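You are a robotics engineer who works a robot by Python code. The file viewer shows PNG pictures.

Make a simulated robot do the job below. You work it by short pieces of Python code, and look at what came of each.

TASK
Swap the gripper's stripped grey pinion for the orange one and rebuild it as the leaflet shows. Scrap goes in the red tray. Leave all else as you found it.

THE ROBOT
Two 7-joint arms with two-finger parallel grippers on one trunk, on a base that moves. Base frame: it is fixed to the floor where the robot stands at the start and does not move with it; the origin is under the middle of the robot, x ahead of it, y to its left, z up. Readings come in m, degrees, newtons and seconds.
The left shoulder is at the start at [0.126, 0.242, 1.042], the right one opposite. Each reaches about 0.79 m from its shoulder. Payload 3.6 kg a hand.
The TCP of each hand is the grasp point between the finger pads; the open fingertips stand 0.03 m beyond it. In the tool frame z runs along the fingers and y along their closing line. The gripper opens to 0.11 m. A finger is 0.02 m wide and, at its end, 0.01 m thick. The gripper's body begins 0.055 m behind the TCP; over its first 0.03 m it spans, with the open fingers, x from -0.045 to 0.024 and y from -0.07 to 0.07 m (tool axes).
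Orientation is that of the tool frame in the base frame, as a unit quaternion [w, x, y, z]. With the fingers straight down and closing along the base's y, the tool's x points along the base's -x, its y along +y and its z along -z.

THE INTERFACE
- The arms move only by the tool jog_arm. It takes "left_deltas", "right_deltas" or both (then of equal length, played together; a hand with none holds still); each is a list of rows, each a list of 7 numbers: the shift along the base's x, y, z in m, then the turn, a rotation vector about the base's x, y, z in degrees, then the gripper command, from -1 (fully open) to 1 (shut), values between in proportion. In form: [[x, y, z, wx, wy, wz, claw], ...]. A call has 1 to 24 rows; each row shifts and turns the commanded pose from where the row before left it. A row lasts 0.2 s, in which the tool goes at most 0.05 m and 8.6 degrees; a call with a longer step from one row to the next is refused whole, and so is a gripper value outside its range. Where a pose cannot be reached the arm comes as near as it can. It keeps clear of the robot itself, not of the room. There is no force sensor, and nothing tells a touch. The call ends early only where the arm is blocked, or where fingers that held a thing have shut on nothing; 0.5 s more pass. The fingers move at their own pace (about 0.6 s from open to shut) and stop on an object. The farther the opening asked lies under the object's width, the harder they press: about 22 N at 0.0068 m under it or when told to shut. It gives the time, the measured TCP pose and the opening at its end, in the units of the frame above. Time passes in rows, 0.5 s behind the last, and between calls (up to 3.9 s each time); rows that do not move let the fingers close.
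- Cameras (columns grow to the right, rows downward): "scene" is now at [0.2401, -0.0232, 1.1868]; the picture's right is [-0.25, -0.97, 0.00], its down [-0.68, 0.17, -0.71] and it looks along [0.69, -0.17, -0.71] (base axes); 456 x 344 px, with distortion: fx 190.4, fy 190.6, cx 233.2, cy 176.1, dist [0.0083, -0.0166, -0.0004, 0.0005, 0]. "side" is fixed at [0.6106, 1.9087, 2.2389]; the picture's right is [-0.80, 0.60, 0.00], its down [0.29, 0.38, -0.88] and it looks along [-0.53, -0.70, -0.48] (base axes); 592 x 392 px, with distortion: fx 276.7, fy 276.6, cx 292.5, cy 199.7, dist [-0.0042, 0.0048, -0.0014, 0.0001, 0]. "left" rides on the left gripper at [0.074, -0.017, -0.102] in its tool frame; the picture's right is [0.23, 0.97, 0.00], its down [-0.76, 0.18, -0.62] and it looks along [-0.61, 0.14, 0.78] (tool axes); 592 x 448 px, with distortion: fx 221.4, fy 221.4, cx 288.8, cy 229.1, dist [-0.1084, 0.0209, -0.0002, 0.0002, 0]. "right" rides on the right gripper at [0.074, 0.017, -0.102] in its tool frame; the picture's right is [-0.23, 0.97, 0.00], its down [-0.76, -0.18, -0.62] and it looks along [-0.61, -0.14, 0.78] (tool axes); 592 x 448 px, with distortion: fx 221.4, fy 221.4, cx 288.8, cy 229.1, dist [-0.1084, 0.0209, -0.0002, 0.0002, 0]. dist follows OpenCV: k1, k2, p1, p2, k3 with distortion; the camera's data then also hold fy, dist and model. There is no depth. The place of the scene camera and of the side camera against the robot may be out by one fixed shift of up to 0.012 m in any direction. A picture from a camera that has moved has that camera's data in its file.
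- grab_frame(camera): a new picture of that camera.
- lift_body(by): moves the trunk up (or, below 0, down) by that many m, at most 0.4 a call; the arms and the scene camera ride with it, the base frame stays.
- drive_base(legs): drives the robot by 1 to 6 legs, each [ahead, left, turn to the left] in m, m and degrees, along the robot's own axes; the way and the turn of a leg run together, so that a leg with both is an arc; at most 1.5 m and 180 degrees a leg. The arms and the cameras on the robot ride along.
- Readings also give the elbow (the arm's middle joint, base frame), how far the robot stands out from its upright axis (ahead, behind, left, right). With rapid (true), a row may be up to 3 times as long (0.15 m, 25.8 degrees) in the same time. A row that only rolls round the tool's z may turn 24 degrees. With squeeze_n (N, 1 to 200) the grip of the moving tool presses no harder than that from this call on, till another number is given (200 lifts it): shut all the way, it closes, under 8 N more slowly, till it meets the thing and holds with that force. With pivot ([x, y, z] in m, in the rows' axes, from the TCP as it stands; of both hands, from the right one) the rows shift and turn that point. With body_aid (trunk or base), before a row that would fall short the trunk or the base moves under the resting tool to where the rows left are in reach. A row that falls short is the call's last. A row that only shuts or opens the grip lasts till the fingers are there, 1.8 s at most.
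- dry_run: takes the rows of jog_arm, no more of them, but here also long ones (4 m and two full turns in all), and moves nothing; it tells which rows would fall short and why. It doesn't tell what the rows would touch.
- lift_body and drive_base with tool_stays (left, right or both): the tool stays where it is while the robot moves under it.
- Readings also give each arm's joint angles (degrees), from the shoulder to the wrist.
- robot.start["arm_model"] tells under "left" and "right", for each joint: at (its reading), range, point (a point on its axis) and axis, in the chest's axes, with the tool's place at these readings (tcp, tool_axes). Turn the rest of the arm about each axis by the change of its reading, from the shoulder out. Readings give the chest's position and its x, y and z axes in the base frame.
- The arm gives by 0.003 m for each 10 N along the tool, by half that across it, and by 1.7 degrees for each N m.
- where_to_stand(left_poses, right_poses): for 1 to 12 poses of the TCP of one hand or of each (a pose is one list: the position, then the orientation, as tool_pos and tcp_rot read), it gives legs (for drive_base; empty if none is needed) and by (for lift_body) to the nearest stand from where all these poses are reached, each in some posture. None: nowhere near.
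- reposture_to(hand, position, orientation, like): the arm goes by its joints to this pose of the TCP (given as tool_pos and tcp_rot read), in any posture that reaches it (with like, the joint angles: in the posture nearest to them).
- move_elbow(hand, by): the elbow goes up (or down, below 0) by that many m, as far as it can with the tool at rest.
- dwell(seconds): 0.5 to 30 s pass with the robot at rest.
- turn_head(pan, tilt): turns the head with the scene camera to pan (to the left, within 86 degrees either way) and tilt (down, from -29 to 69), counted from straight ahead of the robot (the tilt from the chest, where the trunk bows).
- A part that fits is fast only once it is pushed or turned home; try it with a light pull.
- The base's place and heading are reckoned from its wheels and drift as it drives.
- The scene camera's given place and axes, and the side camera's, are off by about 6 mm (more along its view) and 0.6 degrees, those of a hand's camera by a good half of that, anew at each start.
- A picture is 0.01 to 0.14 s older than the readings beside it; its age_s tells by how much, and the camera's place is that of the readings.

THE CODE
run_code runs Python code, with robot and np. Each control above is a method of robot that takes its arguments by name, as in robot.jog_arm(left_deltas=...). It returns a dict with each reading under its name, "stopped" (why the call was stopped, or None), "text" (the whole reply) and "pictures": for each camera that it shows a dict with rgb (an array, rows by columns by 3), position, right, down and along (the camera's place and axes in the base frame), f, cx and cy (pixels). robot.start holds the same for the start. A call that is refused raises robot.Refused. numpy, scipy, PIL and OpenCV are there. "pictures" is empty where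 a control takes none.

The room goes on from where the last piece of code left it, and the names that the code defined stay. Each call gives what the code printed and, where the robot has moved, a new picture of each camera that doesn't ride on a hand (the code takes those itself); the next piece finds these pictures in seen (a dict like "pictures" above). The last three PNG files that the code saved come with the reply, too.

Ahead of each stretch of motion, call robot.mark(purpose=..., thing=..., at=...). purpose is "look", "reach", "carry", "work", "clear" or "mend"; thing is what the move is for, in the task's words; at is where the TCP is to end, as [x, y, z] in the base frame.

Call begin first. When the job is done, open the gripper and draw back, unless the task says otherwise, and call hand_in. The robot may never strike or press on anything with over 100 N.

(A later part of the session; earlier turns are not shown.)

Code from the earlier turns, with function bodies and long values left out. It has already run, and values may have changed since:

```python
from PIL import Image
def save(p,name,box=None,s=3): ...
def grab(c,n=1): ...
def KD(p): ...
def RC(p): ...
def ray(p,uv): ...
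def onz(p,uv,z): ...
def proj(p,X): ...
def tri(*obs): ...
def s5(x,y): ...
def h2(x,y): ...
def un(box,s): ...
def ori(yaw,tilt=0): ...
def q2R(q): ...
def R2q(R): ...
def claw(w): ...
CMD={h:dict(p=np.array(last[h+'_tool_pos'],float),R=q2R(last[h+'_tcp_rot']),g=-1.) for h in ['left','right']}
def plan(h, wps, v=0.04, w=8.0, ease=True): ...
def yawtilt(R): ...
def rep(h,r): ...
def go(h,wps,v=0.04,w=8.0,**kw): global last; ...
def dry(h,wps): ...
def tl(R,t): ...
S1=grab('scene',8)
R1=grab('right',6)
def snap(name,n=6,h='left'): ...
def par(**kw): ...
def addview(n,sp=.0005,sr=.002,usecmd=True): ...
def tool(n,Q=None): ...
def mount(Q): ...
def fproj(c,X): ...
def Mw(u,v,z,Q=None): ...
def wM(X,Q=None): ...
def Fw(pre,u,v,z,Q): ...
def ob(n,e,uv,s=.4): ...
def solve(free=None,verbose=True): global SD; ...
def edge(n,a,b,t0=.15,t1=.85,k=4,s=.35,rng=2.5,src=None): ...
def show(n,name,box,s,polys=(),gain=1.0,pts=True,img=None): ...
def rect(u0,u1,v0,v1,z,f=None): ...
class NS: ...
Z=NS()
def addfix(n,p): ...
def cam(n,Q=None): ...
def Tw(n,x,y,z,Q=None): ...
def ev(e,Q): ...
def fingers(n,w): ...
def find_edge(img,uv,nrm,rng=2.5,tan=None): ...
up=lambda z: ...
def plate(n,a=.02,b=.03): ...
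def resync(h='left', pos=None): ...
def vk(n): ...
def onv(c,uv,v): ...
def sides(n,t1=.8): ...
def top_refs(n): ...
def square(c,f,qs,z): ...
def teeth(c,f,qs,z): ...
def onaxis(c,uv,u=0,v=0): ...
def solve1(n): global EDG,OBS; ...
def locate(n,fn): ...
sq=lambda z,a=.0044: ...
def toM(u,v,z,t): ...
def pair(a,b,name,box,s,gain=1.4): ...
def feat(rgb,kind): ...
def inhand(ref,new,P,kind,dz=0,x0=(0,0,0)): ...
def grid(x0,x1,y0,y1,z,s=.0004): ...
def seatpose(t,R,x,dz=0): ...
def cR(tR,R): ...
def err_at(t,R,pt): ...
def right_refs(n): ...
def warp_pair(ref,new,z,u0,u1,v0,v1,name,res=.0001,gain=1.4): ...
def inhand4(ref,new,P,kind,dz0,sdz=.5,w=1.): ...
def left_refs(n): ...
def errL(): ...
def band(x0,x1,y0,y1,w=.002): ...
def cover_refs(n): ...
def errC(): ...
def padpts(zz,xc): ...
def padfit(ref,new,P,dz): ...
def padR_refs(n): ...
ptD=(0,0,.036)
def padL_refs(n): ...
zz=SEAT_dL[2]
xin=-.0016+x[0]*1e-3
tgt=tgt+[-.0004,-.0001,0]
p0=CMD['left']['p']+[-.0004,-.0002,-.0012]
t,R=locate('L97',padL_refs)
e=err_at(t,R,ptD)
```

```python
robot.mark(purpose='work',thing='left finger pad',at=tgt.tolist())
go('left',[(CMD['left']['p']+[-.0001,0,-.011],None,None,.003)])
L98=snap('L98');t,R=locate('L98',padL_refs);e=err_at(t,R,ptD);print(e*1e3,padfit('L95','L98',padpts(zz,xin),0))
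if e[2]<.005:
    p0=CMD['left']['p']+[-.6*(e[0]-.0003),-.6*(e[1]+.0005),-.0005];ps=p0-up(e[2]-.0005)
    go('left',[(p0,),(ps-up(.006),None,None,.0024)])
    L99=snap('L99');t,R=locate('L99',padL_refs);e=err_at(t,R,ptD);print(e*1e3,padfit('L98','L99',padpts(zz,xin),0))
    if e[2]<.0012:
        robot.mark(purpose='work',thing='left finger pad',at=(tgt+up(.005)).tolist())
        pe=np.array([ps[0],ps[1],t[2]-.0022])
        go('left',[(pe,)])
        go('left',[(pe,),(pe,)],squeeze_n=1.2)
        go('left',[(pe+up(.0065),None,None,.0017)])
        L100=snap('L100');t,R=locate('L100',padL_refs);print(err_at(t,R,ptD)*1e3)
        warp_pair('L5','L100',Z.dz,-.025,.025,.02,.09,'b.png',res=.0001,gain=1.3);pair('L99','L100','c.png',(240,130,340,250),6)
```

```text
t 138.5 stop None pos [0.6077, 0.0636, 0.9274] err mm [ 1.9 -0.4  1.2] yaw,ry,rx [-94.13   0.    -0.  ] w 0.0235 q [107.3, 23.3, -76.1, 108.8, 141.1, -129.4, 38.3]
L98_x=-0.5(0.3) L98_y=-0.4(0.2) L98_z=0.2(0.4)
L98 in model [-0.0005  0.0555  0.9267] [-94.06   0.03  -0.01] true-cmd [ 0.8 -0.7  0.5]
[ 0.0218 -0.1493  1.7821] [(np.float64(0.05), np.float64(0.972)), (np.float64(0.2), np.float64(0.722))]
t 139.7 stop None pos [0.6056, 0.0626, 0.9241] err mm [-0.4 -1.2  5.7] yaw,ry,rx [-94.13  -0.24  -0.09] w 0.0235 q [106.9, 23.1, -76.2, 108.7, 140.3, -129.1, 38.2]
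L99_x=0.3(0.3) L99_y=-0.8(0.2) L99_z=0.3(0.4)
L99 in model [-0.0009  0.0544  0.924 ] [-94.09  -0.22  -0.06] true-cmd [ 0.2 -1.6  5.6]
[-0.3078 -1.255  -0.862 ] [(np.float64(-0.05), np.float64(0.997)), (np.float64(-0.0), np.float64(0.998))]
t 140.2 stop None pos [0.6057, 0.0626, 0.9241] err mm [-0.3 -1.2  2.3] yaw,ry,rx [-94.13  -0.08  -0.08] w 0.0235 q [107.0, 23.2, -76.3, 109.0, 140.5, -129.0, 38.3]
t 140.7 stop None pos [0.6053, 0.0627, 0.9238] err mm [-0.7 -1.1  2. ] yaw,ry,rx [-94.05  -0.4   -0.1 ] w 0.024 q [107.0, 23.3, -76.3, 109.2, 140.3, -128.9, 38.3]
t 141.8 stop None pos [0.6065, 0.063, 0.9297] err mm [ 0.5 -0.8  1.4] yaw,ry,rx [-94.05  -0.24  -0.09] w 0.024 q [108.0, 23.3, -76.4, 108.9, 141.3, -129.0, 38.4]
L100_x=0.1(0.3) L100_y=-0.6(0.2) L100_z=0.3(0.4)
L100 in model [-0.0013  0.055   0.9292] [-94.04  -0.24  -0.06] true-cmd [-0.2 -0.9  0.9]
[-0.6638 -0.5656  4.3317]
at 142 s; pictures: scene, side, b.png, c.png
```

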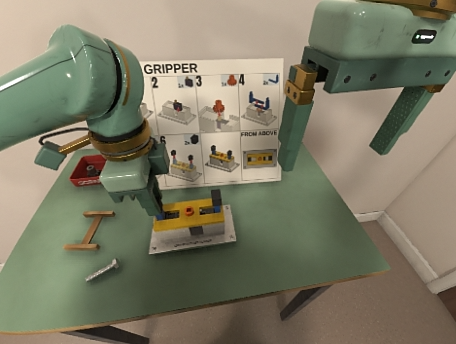

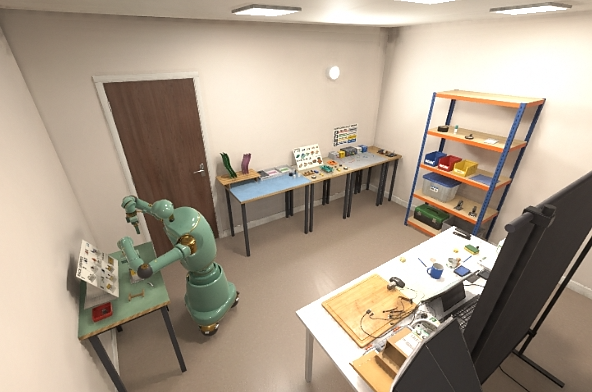

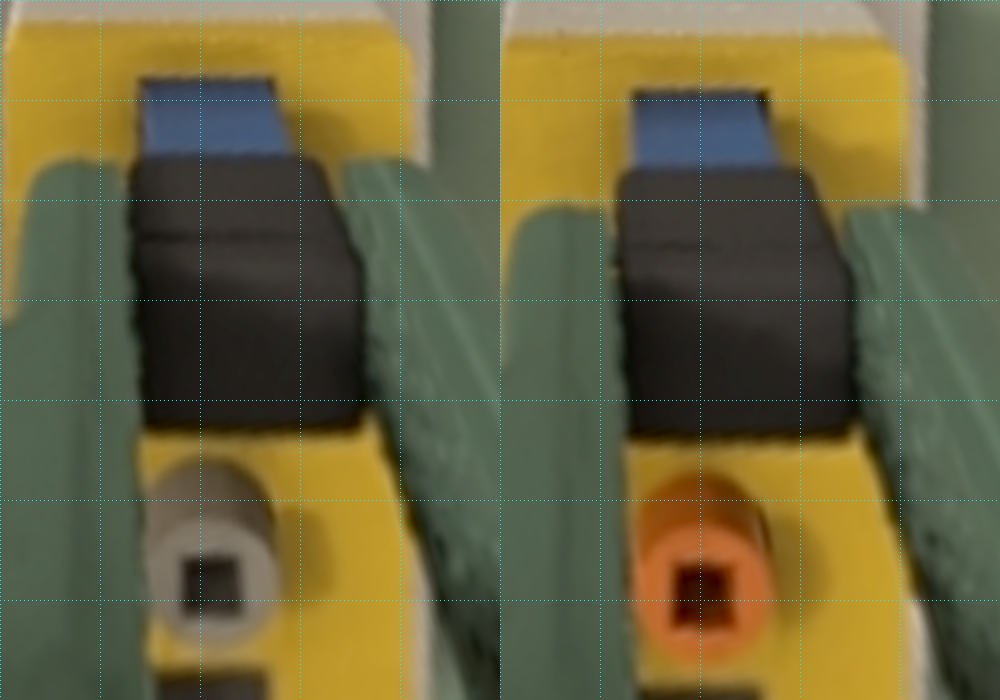

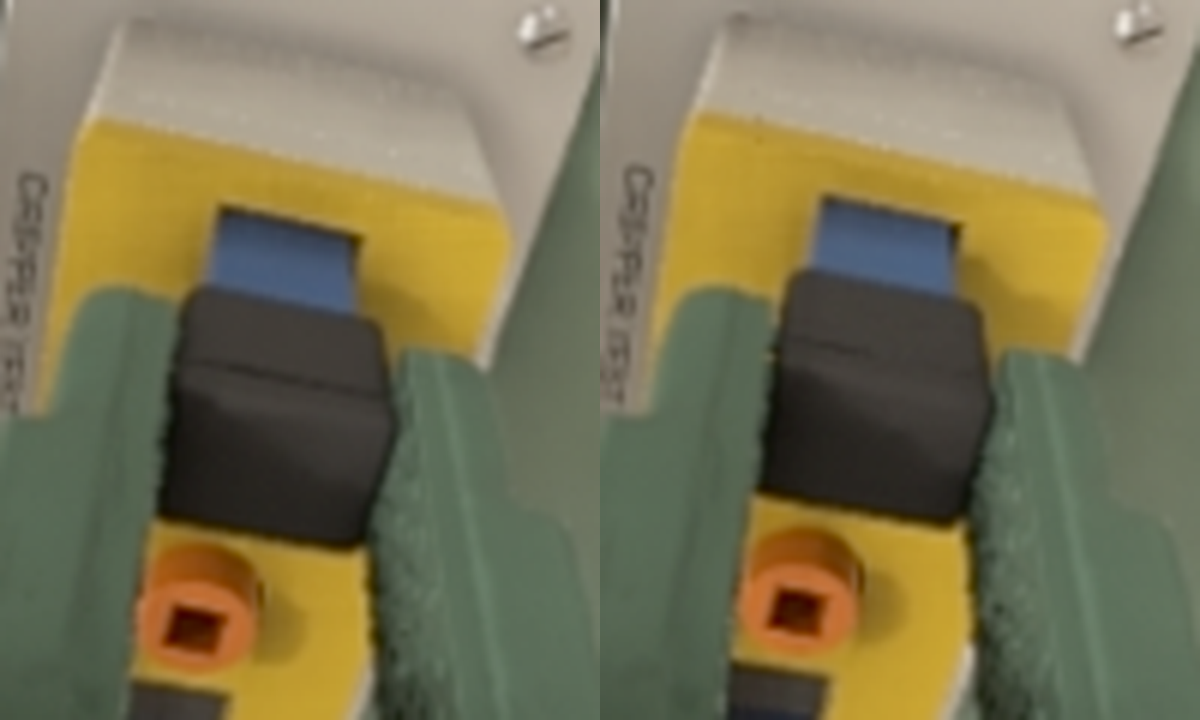

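```python
p0=CMD['left']['p']
robot.mark(purpose='clear',thing='rebuilt gripper',at=[.51,.19,1.0])
go('left',[(p0,None,.04),(p0+up(.037),None,.05,.02)],squeeze_n=200)
L101=snap('L101');t,R=locate('L101',padL_refs)
warp_pair('L3','L101',Z.cz,-.04,.04,-.1,.08,'a.png',res=.000125,gain=1.2)
go('left',[((.565,.11,.995),ori(-65),.085),((.51,.19,1.0),ori(-40),.11)],v=.035)
L102=snap('L102');S102=grab('scene',6);R102=grab('right',6)
W=Image.new('RGB',(1400,1600))
for i,p in enumerate([R1,R102]): W.paste(Image.fromarray(p['rgb']).crop((345,112,485,192)).resize((1400,800),Image.LANCZOS),(0,800*i))
W.save('b.png')
W=Image.new('RGB',(1300,1600))
for i,p in enumerate([S1,S102]): W.paste(Image.fromarray(p['rgb']).crop((30,145,290,305)).resize((1300,800),Image.LANCZOS),(0,800*i))
W.save('c.png')
```

```text
t 143.3 stop None pos [0.6079, 0.0624, 0.9675] err mm [ 1.9 -1.4  2.2] yaw,ry,rx [-94.05  -0.08  -0.08] w 0.0497 q [113.8, 22.6, -75.9, 106.2, 148.1, -130.9, 39.0]
L101_x=-0.2(0.3) L101_y=0.2(0.3) L101_z=-0.2(0.4)
L101 in model [0.0004 0.0539 0.967 ] [-94.01  -0.03  -0.08] true-cmd [ 1.4 -2.1  1.7]
t 145.5 stop None pos [0.51, 0.1881, 1.0015] err mm [ 0.  -1.9  1.5] yaw,ry,rx [-39.99  -0.32  -0.12] w 0.11 q [135.4, 51.3, -86.9, 132.6, 159.6, -118.2, 83.3]
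at 146 s; pictures: scene, side, a.png, b.png, c.png
```

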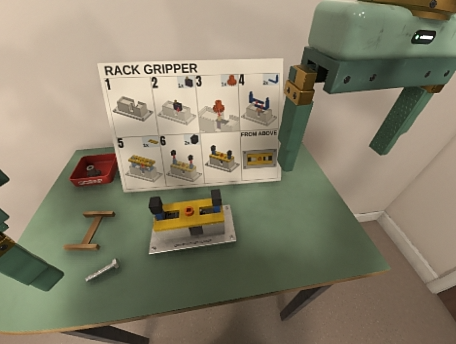

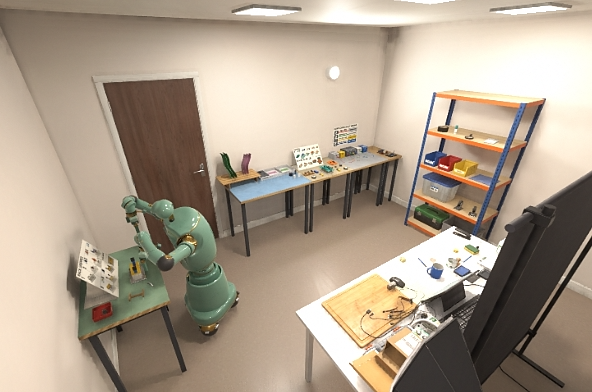

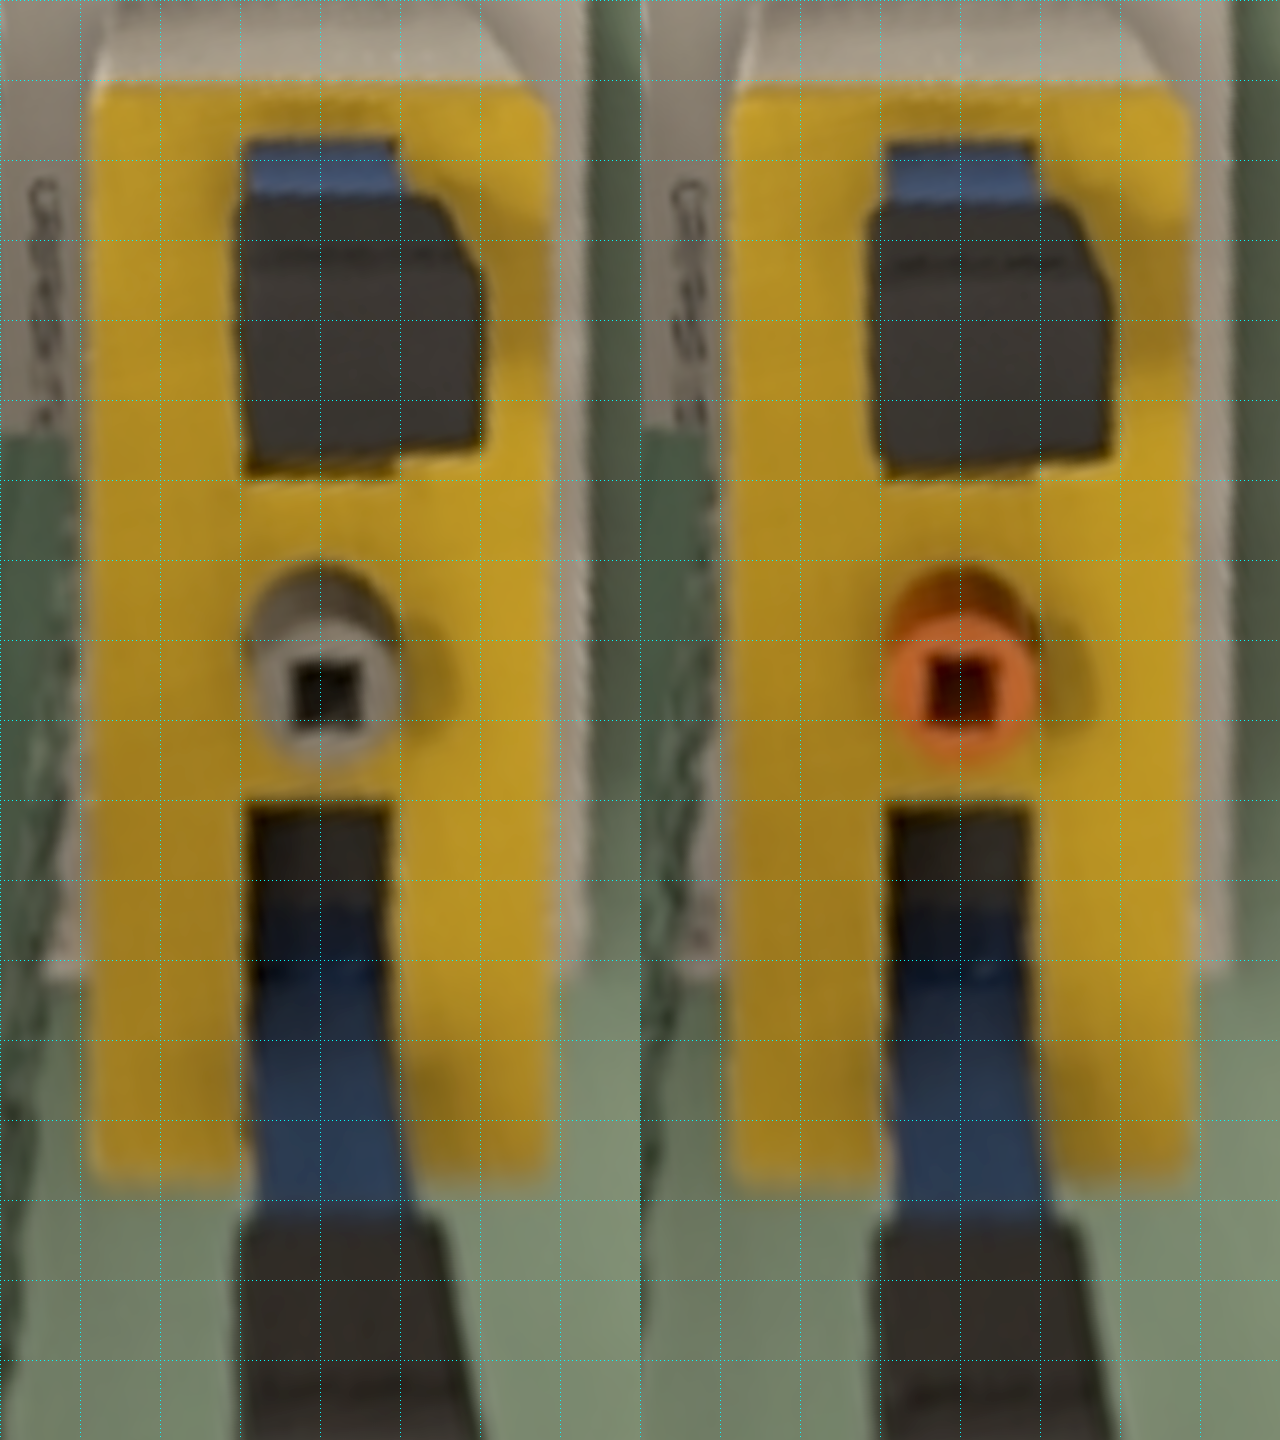

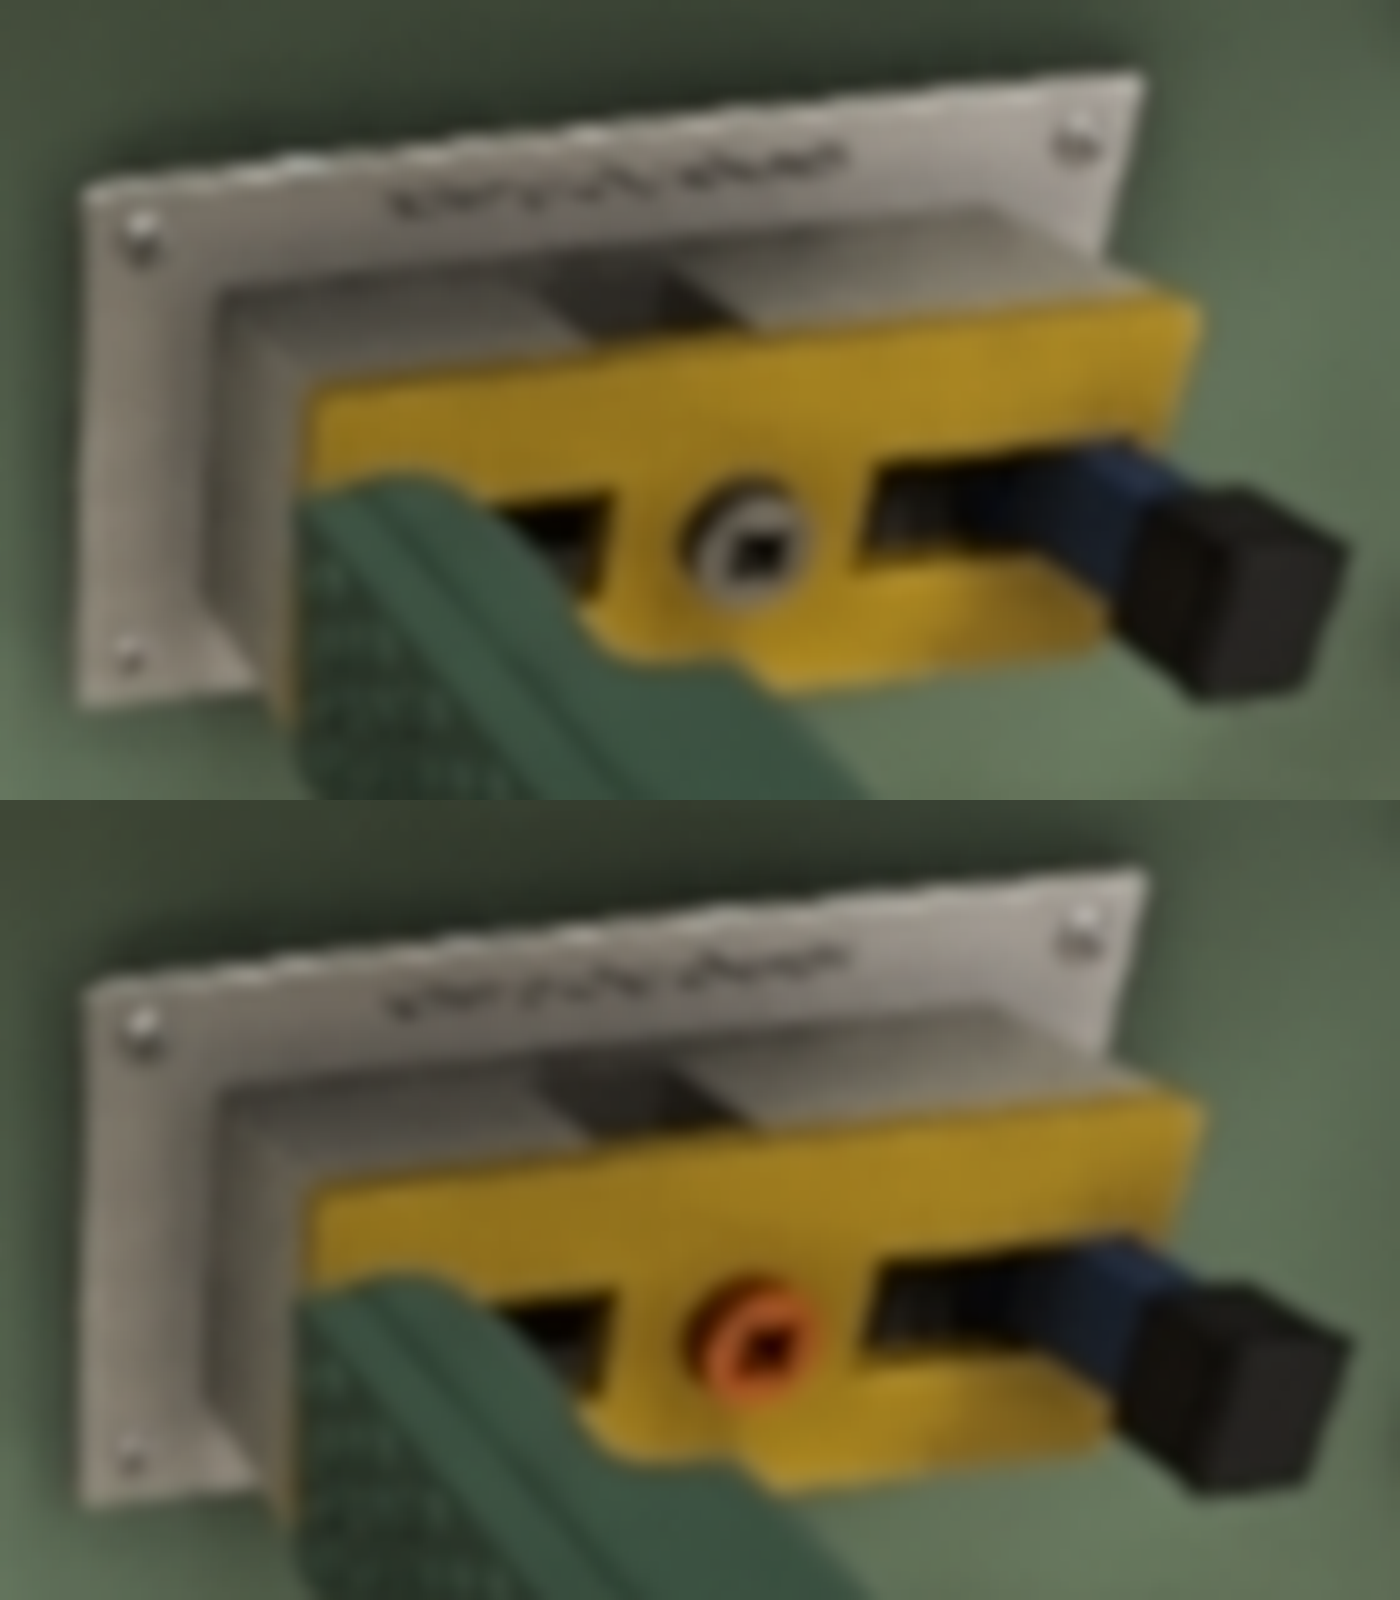

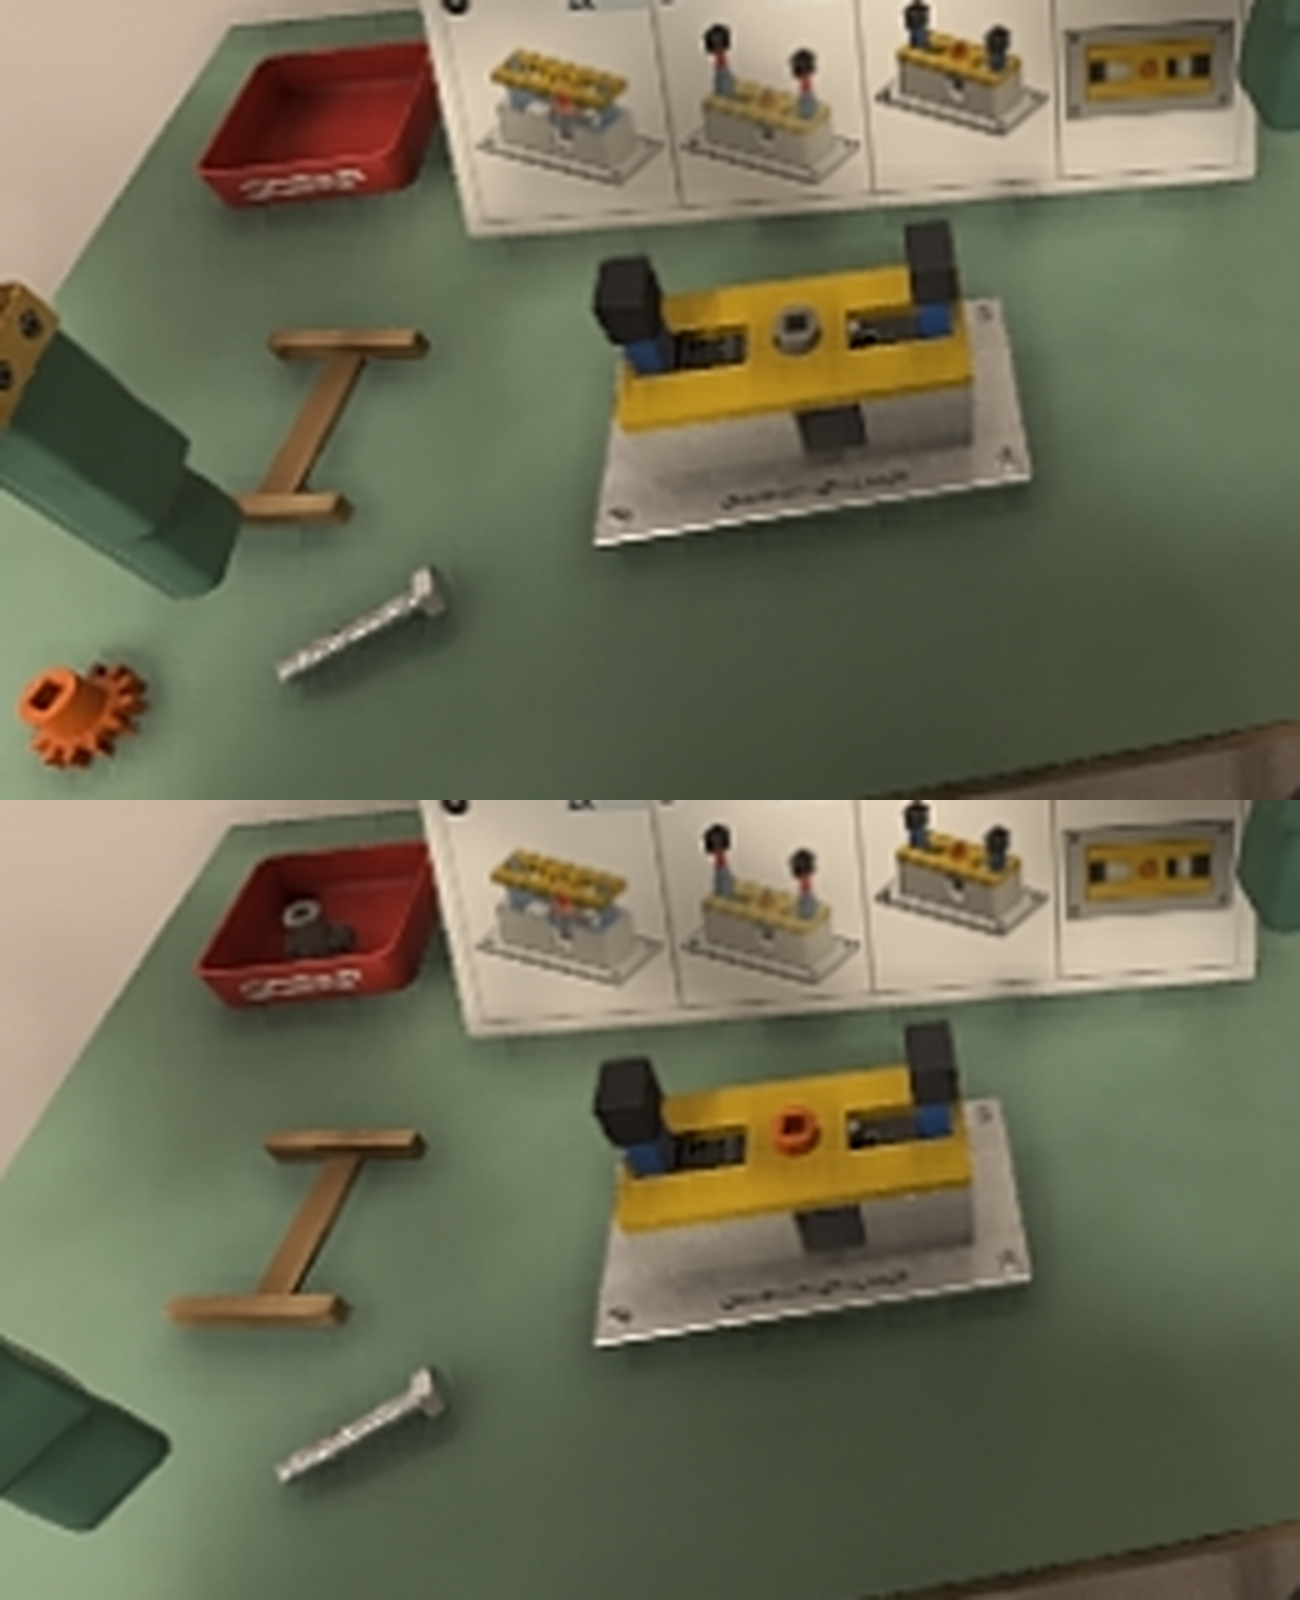

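Request:
hand_in()

```text
Handed in.
```

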